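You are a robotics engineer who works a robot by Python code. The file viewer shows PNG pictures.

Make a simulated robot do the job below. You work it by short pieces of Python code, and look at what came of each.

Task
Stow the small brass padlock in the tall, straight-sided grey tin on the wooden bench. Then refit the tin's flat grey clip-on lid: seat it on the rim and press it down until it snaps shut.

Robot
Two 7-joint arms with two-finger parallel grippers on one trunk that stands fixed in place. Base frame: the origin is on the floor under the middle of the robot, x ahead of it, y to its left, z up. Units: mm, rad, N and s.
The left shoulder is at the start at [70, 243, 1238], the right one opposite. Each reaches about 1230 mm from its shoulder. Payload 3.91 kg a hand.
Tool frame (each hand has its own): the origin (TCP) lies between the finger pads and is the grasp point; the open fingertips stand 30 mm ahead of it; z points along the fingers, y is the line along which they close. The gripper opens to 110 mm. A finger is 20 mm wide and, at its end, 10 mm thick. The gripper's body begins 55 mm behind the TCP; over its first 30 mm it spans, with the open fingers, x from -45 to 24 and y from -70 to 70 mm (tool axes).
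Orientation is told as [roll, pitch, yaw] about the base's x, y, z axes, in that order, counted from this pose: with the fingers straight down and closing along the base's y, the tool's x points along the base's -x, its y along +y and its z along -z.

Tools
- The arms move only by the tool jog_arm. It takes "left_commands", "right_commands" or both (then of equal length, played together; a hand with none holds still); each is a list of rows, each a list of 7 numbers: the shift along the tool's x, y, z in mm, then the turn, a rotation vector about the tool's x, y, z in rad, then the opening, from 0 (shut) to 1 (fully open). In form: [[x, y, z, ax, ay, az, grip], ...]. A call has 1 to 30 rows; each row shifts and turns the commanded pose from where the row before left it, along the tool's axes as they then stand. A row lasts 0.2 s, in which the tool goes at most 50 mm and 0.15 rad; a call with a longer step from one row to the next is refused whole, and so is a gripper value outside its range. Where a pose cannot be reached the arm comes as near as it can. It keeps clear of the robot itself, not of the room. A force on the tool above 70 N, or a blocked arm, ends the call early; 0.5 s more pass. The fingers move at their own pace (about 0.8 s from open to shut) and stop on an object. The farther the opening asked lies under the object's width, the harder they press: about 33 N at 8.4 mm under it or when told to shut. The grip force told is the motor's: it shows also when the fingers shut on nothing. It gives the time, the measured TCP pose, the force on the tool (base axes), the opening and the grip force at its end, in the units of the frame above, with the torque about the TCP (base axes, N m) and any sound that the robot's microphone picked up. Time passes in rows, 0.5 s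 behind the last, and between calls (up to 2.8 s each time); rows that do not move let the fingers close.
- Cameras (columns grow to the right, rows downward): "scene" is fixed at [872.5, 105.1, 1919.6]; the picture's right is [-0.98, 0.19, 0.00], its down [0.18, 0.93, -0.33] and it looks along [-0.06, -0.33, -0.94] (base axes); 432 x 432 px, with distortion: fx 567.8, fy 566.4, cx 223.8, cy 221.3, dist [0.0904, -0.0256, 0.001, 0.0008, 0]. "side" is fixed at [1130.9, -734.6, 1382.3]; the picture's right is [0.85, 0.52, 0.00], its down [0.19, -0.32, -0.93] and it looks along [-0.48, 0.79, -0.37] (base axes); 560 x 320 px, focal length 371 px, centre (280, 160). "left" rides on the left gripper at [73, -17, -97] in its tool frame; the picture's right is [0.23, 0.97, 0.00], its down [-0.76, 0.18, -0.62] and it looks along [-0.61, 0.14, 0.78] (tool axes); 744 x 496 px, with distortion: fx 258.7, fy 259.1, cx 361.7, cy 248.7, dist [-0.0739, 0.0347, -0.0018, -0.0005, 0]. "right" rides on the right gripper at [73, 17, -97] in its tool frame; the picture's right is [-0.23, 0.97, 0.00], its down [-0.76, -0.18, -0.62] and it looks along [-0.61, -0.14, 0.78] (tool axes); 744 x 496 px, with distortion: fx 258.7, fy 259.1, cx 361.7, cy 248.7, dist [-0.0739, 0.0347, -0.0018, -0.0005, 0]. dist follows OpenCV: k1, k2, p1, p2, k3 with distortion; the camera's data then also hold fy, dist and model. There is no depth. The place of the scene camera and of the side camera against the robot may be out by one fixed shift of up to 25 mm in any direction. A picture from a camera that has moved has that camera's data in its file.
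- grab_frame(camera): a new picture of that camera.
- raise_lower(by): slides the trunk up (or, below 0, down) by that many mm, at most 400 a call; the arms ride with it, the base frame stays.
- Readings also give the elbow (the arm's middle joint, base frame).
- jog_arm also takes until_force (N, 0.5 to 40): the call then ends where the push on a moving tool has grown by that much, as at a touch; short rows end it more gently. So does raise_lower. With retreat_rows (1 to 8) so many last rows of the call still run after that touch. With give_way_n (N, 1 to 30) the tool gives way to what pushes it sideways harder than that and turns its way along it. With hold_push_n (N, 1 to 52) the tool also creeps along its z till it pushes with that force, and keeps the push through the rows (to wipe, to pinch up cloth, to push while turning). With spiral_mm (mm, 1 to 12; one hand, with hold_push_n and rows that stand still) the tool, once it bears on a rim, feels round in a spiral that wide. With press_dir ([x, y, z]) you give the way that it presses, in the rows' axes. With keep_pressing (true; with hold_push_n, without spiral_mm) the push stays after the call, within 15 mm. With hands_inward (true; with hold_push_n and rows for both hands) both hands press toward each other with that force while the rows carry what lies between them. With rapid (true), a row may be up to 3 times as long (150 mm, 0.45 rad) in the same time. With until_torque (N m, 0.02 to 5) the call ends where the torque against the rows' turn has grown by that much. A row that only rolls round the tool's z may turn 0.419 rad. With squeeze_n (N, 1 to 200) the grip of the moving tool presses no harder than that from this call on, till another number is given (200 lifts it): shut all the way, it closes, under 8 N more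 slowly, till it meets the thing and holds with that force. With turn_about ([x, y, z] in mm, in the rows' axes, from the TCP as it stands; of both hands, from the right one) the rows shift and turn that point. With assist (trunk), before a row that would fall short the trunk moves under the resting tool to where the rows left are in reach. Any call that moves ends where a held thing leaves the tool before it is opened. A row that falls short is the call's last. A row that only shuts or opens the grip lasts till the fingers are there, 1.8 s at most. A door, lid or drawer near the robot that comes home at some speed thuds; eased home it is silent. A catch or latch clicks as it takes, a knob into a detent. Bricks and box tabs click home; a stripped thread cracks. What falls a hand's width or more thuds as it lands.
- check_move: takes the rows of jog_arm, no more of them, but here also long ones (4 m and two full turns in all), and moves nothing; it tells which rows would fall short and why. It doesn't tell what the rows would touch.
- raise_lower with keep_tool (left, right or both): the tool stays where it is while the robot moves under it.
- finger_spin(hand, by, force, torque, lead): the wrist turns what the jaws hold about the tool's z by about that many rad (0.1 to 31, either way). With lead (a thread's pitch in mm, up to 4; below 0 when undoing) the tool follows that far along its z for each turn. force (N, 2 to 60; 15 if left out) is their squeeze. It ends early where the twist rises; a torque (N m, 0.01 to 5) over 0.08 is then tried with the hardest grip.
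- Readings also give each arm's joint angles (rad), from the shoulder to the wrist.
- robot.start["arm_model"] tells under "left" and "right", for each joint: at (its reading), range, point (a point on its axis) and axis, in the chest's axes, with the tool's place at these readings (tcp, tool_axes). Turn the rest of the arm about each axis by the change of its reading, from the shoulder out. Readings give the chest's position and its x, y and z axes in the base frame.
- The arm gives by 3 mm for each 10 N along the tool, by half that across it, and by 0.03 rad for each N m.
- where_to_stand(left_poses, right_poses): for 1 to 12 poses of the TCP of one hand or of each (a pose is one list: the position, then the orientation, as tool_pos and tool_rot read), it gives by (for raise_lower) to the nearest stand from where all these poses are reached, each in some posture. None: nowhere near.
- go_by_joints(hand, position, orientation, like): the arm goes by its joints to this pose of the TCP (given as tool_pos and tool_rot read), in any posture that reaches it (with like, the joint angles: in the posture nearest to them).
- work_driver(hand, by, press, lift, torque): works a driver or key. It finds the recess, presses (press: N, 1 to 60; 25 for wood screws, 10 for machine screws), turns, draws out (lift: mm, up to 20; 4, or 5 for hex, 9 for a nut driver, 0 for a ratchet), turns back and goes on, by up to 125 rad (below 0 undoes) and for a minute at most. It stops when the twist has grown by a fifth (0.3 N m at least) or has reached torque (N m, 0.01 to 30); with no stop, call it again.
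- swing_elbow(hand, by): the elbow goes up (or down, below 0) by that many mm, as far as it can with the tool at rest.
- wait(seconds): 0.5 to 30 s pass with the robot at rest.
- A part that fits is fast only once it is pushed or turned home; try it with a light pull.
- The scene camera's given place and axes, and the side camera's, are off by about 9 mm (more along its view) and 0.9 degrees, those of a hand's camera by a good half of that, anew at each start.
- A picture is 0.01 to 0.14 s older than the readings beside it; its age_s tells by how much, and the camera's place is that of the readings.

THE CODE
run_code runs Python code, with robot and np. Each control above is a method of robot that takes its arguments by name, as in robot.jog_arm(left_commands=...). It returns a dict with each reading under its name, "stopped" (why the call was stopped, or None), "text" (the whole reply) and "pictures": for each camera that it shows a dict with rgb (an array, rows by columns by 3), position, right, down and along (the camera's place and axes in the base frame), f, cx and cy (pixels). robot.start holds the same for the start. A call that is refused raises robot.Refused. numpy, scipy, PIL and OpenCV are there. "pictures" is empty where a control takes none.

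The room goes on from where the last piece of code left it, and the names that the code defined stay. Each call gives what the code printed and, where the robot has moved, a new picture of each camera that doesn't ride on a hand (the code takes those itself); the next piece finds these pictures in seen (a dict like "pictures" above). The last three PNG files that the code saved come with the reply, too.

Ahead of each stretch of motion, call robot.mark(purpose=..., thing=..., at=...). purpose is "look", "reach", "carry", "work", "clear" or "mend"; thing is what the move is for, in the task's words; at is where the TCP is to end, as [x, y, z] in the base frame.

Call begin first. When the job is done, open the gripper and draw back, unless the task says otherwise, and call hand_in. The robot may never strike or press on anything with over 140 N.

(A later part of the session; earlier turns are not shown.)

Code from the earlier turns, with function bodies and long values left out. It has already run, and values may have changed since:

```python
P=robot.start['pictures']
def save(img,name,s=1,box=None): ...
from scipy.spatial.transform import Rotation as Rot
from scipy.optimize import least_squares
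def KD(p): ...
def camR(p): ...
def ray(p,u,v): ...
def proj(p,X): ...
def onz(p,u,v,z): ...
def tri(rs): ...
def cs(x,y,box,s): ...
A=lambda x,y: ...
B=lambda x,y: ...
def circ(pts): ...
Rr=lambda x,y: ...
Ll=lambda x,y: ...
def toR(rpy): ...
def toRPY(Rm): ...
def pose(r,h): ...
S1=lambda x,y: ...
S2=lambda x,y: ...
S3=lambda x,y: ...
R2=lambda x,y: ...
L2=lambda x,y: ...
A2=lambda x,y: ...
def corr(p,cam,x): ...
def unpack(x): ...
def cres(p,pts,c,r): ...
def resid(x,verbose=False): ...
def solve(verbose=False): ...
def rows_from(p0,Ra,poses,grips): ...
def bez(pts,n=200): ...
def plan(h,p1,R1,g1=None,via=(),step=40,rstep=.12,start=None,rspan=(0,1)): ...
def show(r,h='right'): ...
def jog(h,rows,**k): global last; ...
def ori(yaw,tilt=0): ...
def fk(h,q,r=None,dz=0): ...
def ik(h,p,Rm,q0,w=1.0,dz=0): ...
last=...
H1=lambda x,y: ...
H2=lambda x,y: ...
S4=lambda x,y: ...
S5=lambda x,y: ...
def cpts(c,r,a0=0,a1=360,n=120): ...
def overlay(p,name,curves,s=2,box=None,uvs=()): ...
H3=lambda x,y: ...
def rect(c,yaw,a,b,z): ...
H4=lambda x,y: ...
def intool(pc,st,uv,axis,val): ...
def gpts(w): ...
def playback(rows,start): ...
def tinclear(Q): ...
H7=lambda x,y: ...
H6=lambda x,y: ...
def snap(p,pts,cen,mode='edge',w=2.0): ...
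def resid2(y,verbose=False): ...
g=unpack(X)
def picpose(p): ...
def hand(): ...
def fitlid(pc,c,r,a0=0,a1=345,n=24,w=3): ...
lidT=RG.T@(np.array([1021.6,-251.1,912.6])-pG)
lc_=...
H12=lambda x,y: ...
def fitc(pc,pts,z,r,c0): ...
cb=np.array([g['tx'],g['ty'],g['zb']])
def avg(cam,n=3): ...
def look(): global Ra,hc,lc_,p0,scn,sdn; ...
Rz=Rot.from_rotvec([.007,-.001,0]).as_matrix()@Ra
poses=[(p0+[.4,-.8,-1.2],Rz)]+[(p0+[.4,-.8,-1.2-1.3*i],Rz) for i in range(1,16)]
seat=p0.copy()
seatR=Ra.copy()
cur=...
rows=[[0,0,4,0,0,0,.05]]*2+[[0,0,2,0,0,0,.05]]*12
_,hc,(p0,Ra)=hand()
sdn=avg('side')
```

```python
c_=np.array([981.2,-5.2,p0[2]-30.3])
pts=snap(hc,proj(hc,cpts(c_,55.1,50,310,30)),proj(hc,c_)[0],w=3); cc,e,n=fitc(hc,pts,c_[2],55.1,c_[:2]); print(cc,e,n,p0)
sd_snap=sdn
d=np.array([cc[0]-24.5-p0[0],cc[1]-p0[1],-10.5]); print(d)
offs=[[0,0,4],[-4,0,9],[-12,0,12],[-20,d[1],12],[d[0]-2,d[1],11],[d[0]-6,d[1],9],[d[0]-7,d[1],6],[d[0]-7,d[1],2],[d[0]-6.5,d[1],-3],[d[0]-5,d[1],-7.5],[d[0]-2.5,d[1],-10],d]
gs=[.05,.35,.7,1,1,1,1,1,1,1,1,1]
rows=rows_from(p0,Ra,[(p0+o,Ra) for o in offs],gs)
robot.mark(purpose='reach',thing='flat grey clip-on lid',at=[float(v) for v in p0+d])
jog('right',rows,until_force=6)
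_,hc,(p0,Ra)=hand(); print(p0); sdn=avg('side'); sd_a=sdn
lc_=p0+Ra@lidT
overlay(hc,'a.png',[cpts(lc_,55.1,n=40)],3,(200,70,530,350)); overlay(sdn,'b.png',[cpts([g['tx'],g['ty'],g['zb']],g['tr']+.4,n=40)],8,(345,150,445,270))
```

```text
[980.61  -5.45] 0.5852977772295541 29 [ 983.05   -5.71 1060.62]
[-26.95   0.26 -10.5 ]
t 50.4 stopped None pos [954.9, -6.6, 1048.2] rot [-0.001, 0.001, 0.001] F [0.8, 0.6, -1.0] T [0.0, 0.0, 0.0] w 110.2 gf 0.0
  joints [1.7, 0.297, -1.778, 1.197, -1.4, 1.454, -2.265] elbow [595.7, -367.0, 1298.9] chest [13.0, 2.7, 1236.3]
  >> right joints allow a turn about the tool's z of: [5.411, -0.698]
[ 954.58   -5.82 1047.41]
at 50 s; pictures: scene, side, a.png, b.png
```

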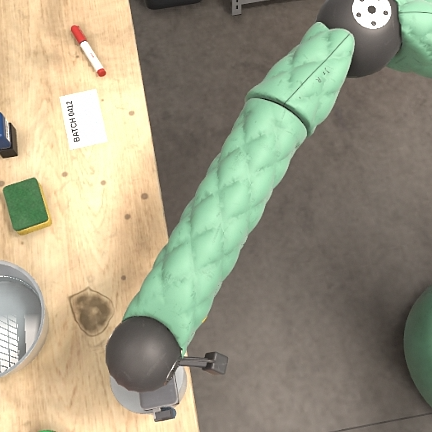

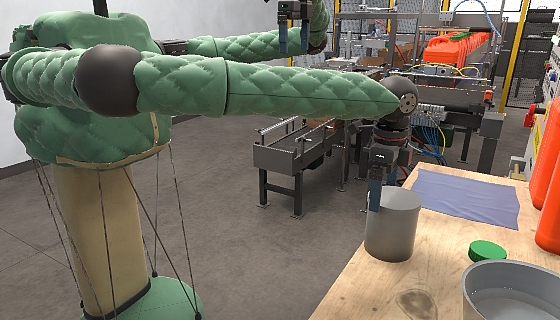

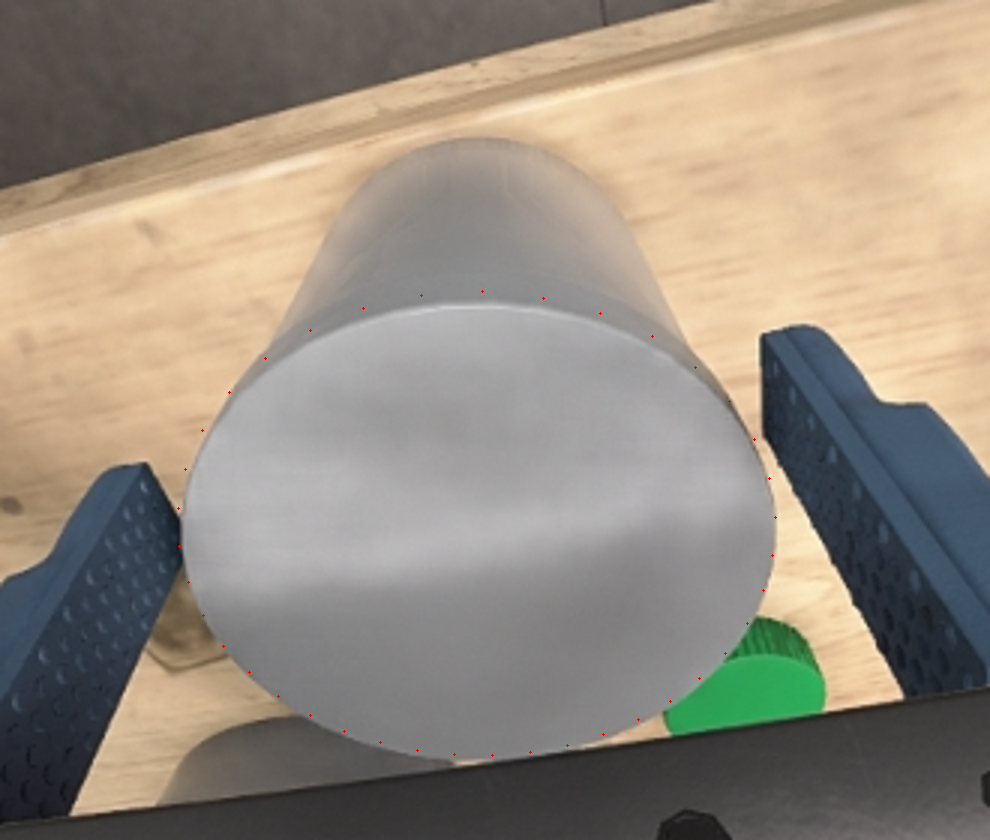

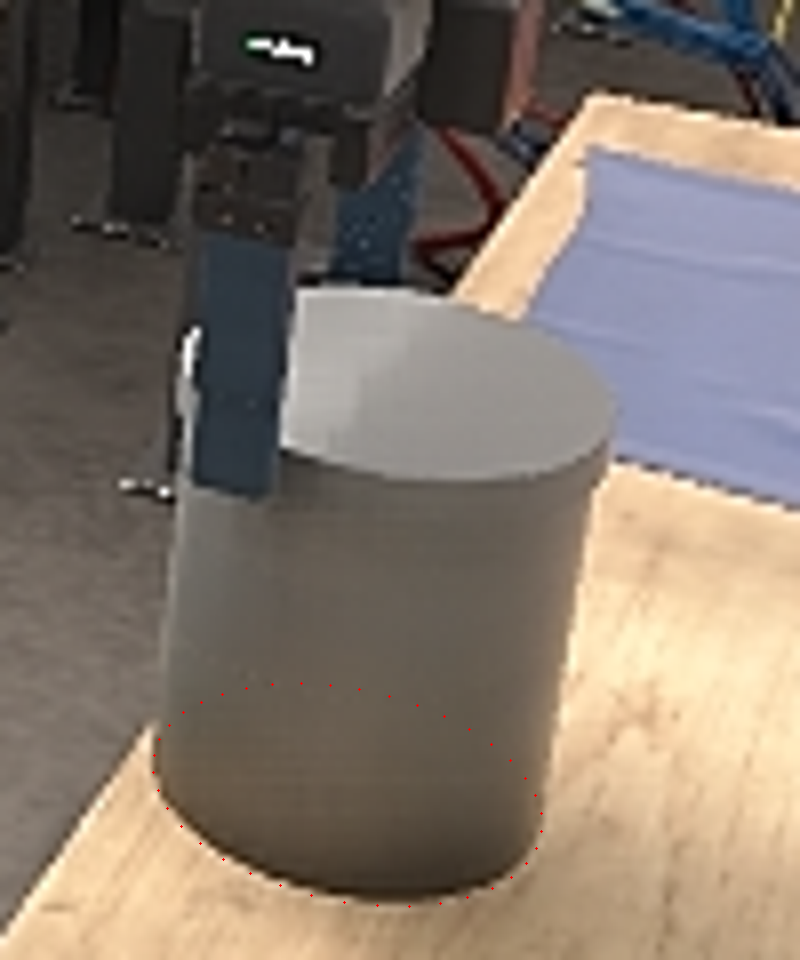

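```python
robot.mark(purpose='work',thing='flat grey clip-on lid',at=[float(v) for v in p0+[0,0,5]])
jog('right',[[0,0,0,0,0,0,0.]],squeeze_n=18)
if last['right_grip_width']>103:
    jog('right',[[0,0,-1.5,0,0,0,0],[0,0,-2,0,0,0,0],[0,0,-2,0,0,0,0]])
hc_a=hc
_,hc,(p1_,Ra1)=hand(); print(p1_); sd_b=avg('side')
save(np.hstack([sd_a['rgb'][170:275,350:435],sd_b['rgb'][170:275,350:435]]),'b.png',9)
save(np.hstack([hc_a['rgb'][90:340,230:490],hc['rgb'][90:340,230:490]]),'a.png',3)
for s_ in (sd_a,sd_b):
    pq=snap(s_,proj(s_,cpts(cb+[0,0,3],53,-165,10,30)),proj(s_,cb)[0],w=3)
    s=least_squares(lambda c:cres(s_,pq,[c[0],g['ty'],c[1]],52.8),[979,900],loss='soft_l1',f_scale=.3); print('side base',s.x,np.std(s.fun))
```

```text
t 51.0 stopped None pos [954.9, -6.8, 1048.1] rot [-0.003, 0.003, 0.001] F [0.4, -0.6, 0.6] T [-0.01, -0.02, -0.04] w 106.1 gf 15.8
  joints [1.7, 0.297, -1.778, 1.196, -1.4, 1.456, -2.267] elbow [595.7, -367.0, 1298.9] chest [12.9, 2.7, 1236.3]
  >> right joints allow a turn about the tool's z of: [5.411, -0.698]
t 51.8 stopped None pos [953.5, -6.6, 1053.4] rot [-0.005, 0.002, 0.003] F [-0.1, -0.7, -2.7] T [0.0, 0.06, -0.02] w 106.1 gf 15.3
  joints [1.705, 0.298, -1.775, 1.197, -1.398, 1.461, -2.265] elbow [591.7, -363.7, 1298.5] chest [13.2, 2.6, 1236.3]
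  >> right joints allow a turn about the tool's z of: [5.411, -0.698]
[ 954.01   -6.38 1052.63]
side base [977.82 900.05] 0.16684474823907766
side base [977.05 904.32] 0.17309302065720805
at 52 s; pictures: scene, side, b.png, a.png
```

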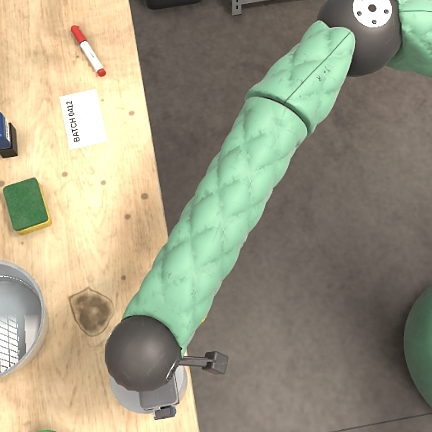

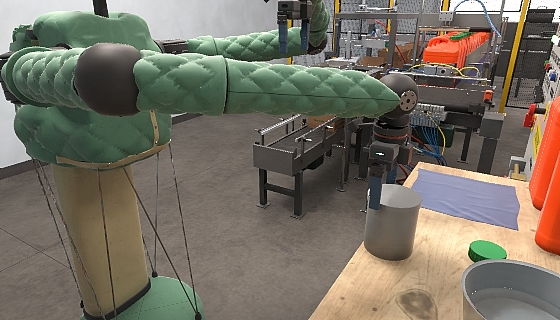

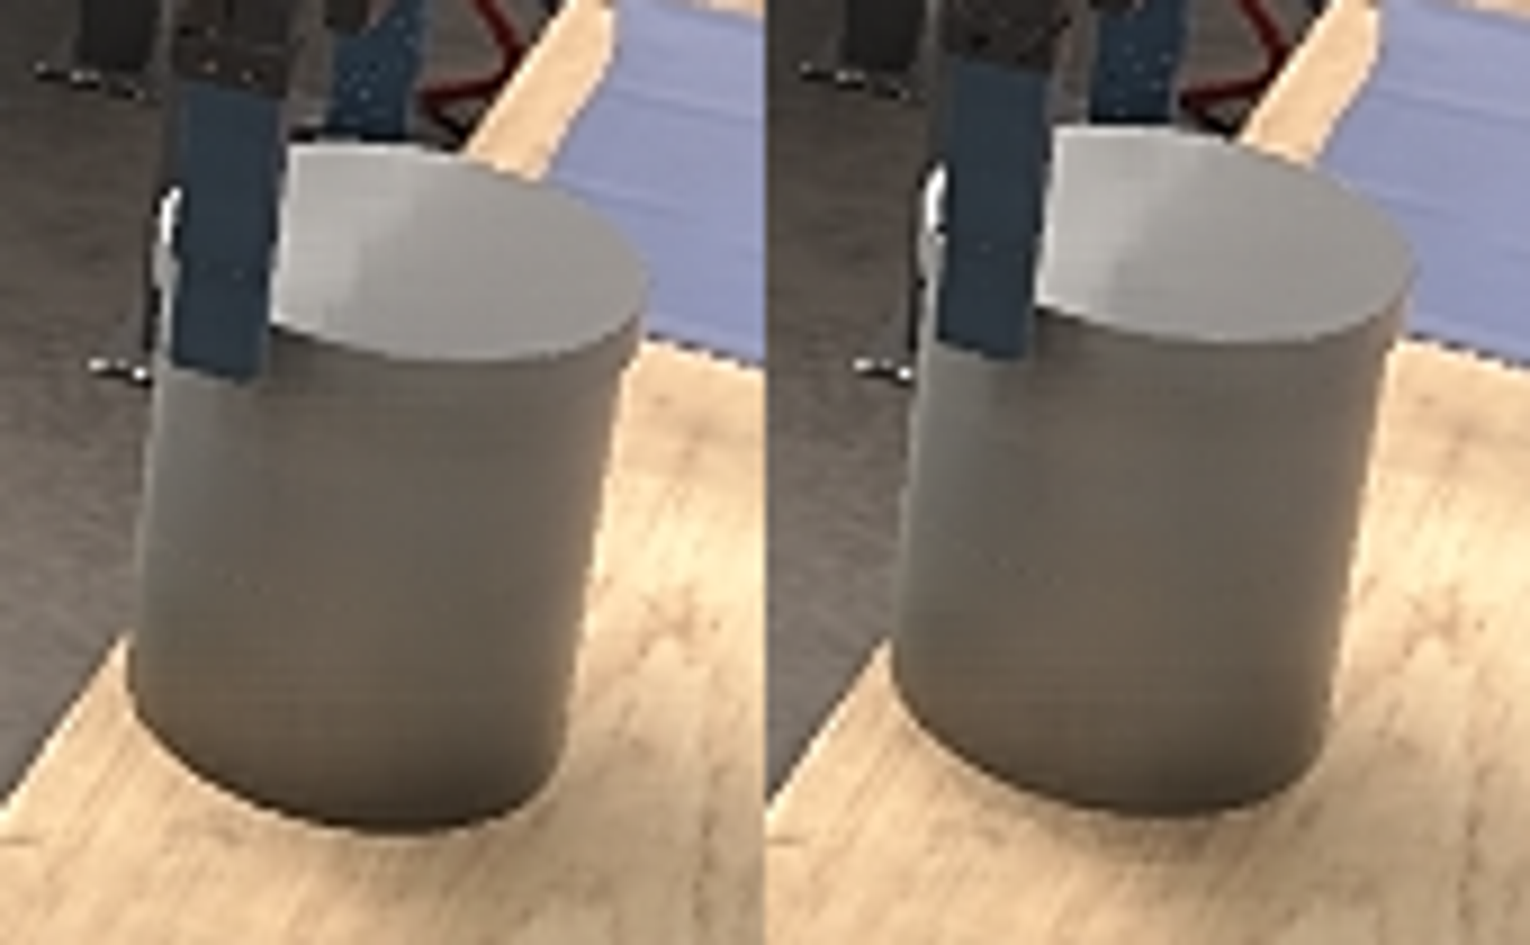

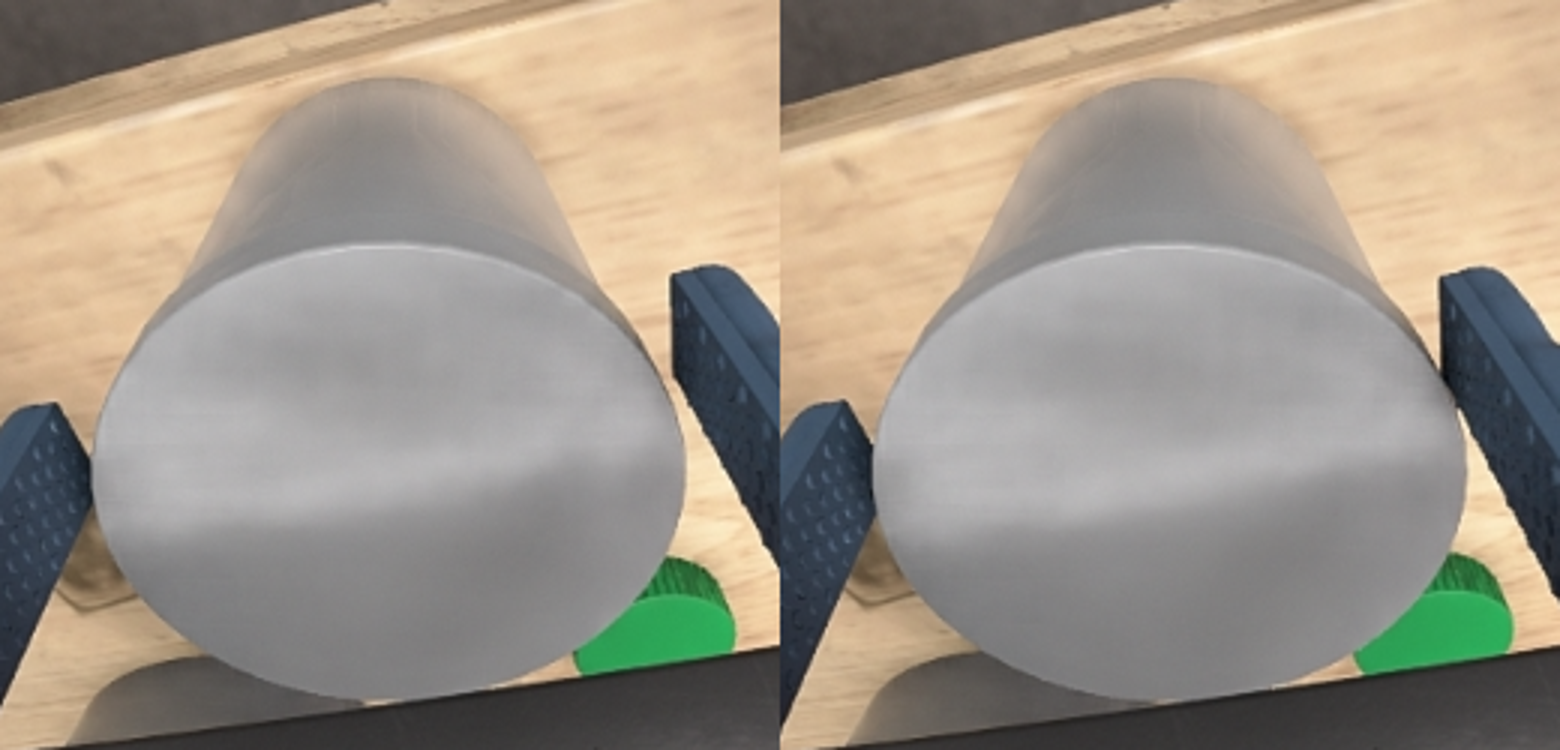

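```python
robot.mark(purpose='carry',thing='grey tin',at=[float(v) for v in p0])
jog('right',[[0,0,2,0,0,0,0],[0,0,2,0,0,0,0],[0,0,1.2,0,0,0,0],[0,0,.6,0,0,0,0]],until_force=5)
away=np.array([835.,-110,1160])
robot.mark(purpose='clear',thing='grey tin',at=[float(v) for v in away])
if last['right_tool_pos'][2]<1049.5:
    jog('right',[[0,0,0,0,0,0,1.]],squeeze_n=200)
    p0,Ra=pose(last,'right')
    rows=plan('right',away,Ra,1,via=[p0+[-30,0,50],p0+[-60,0,90]],step=35)
    t=robot.check_move(right_commands=rows)['text']; print(t)
    if t.startswith('every') and last['right_grip_width']>109: jog('right',rows)
sdn=avg('side'); scn=avg('scene')
save(np.hstack([P['side']['rgb'][160:320,320:560],sdn['rgb'][160:320,320:560]]),'a.png',3.2)
save(np.hstack([P['scene']['rgb'][:,:230],scn['rgb'][:,:230]]),'b.png',2.6)
```

```text
t 53.0 stopped None pos [951.5, -5.3, 1048.4] rot [-0.005, 0.0, 0.003] F [0.8, -1.3, 0.6] T [0.02, 0.03, 0.02] w 106.1 gf 15.7
  joints [1.7, 0.297, -1.777, 1.197, -1.401, 1.456, -2.265] elbow [591.4, -366.4, 1297.6] chest [12.7, 2.6, 1236.4]
  >> right joints allow a turn about the tool's z of: [5.411, -0.698]
t 54.0 stopped None pos [953.3, -5.2, 1047.5] rot [-0.005, 0.002, 0.003] F [-0.8, -0.3, -0.8] T [0.01, -0.01, 0.02] w 110.0 gf 0.0
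  joints [1.698, 0.297, -1.777, 1.196, -1.401, 1.456, -2.265] elbow [591.4, -366.4, 1297.6] chest [12.9, 2.7, 1236.3]
  >> right joints allow a turn about the tool's z of: [5.411, -0.698]
every row is in reach
t 56.3 stopped None pos [833.9, -111.3, 1158.2] rot [-0.004, -0.003, 0.0] F [0.4, 0.1, -0.3] T [0.0, -0.01, 0.02] w 110.0 gf 0.1
  joints [1.859, 0.592, -1.751, 1.621, -1.346, 1.538, -2.138] elbow [521.8, -516.6, 1364.0] chest [12.8, 1.2, 1235.4]
  >> right joints allow a turn about the tool's z of: [5.411, -0.873]
at 56 s; pictures: scene, side, a.png, b.png
```

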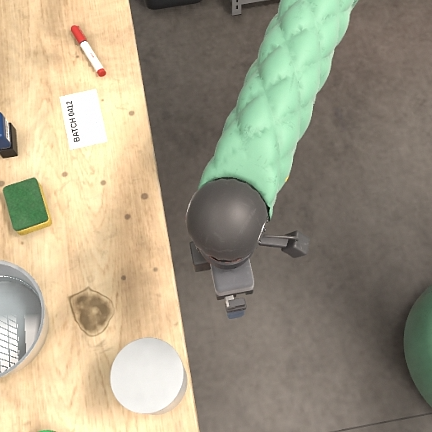

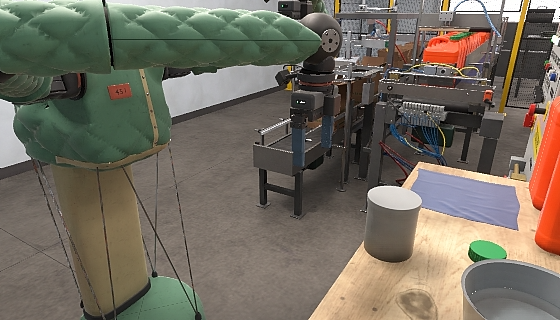

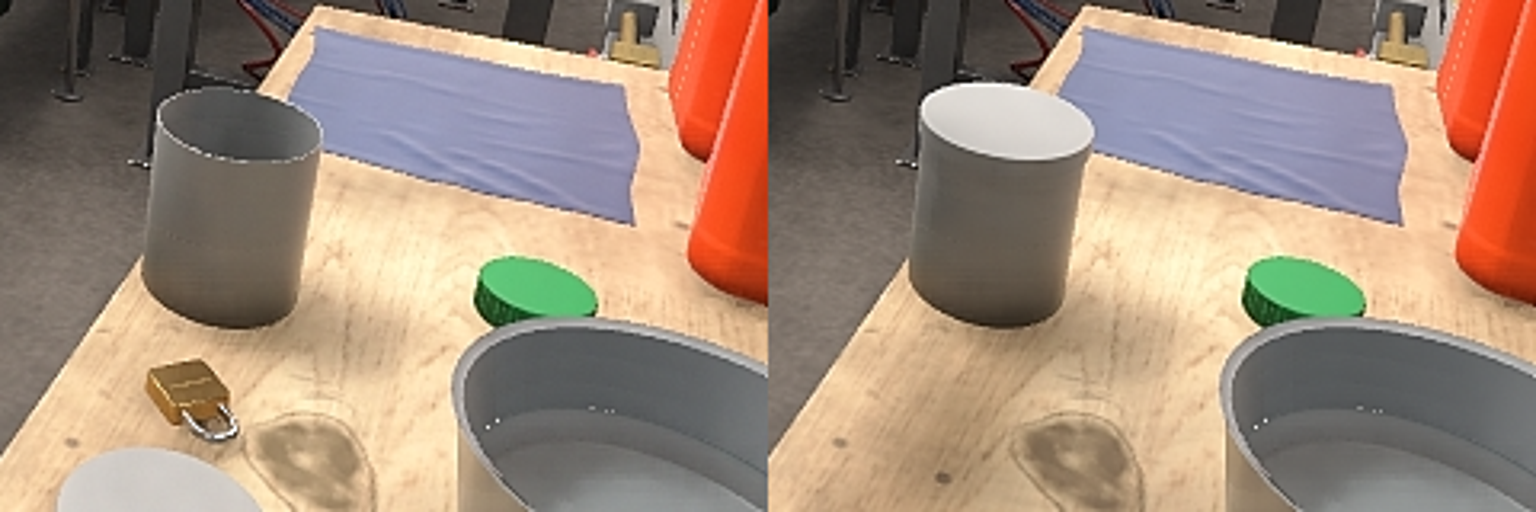

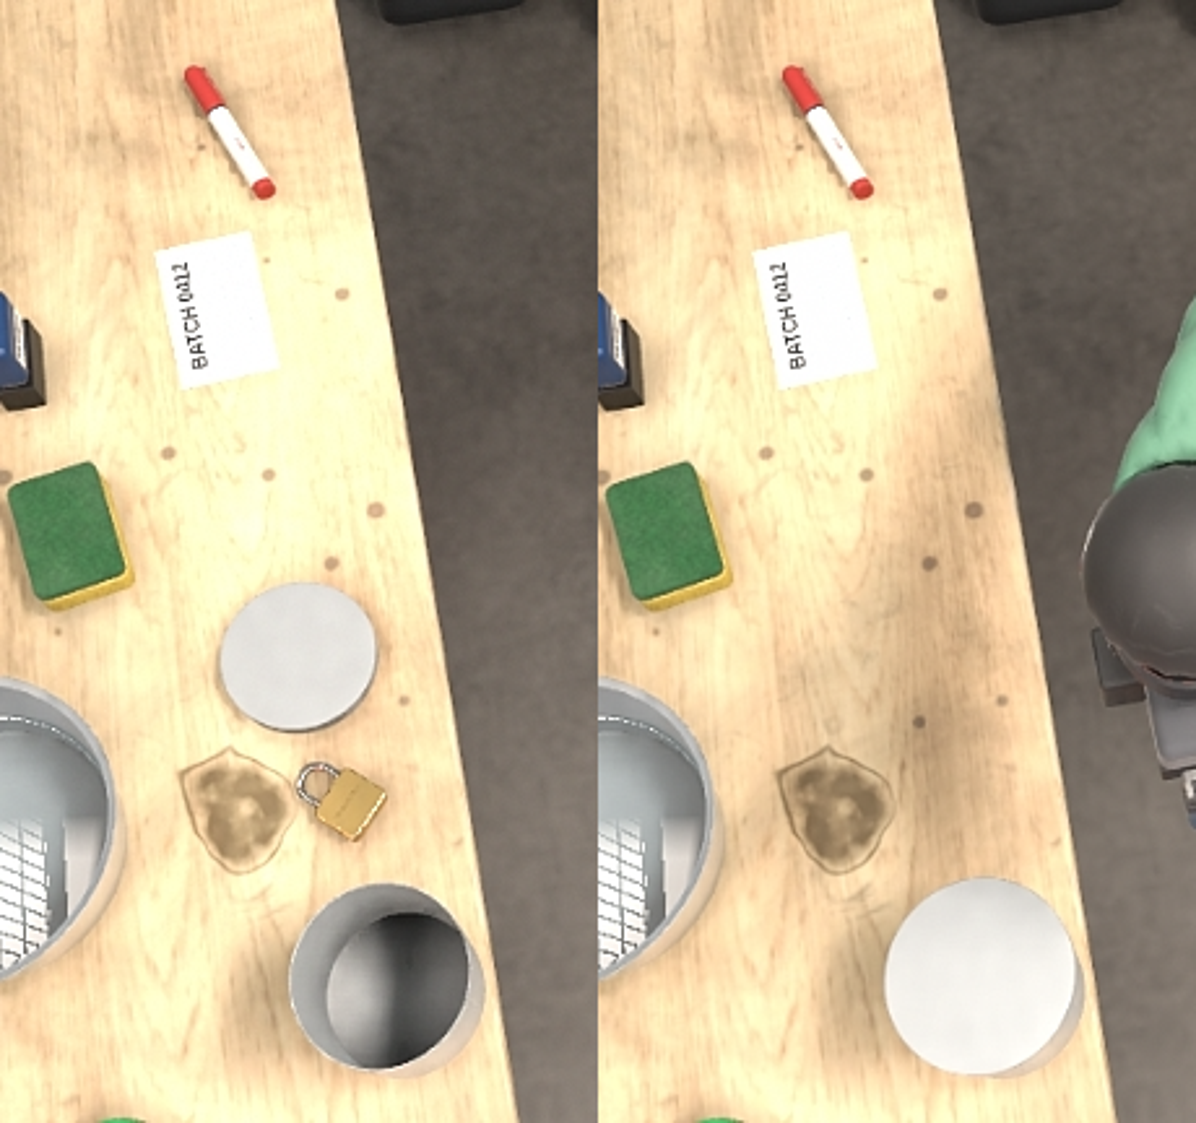

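Request:
hand_in()

```text
Handed in.
```

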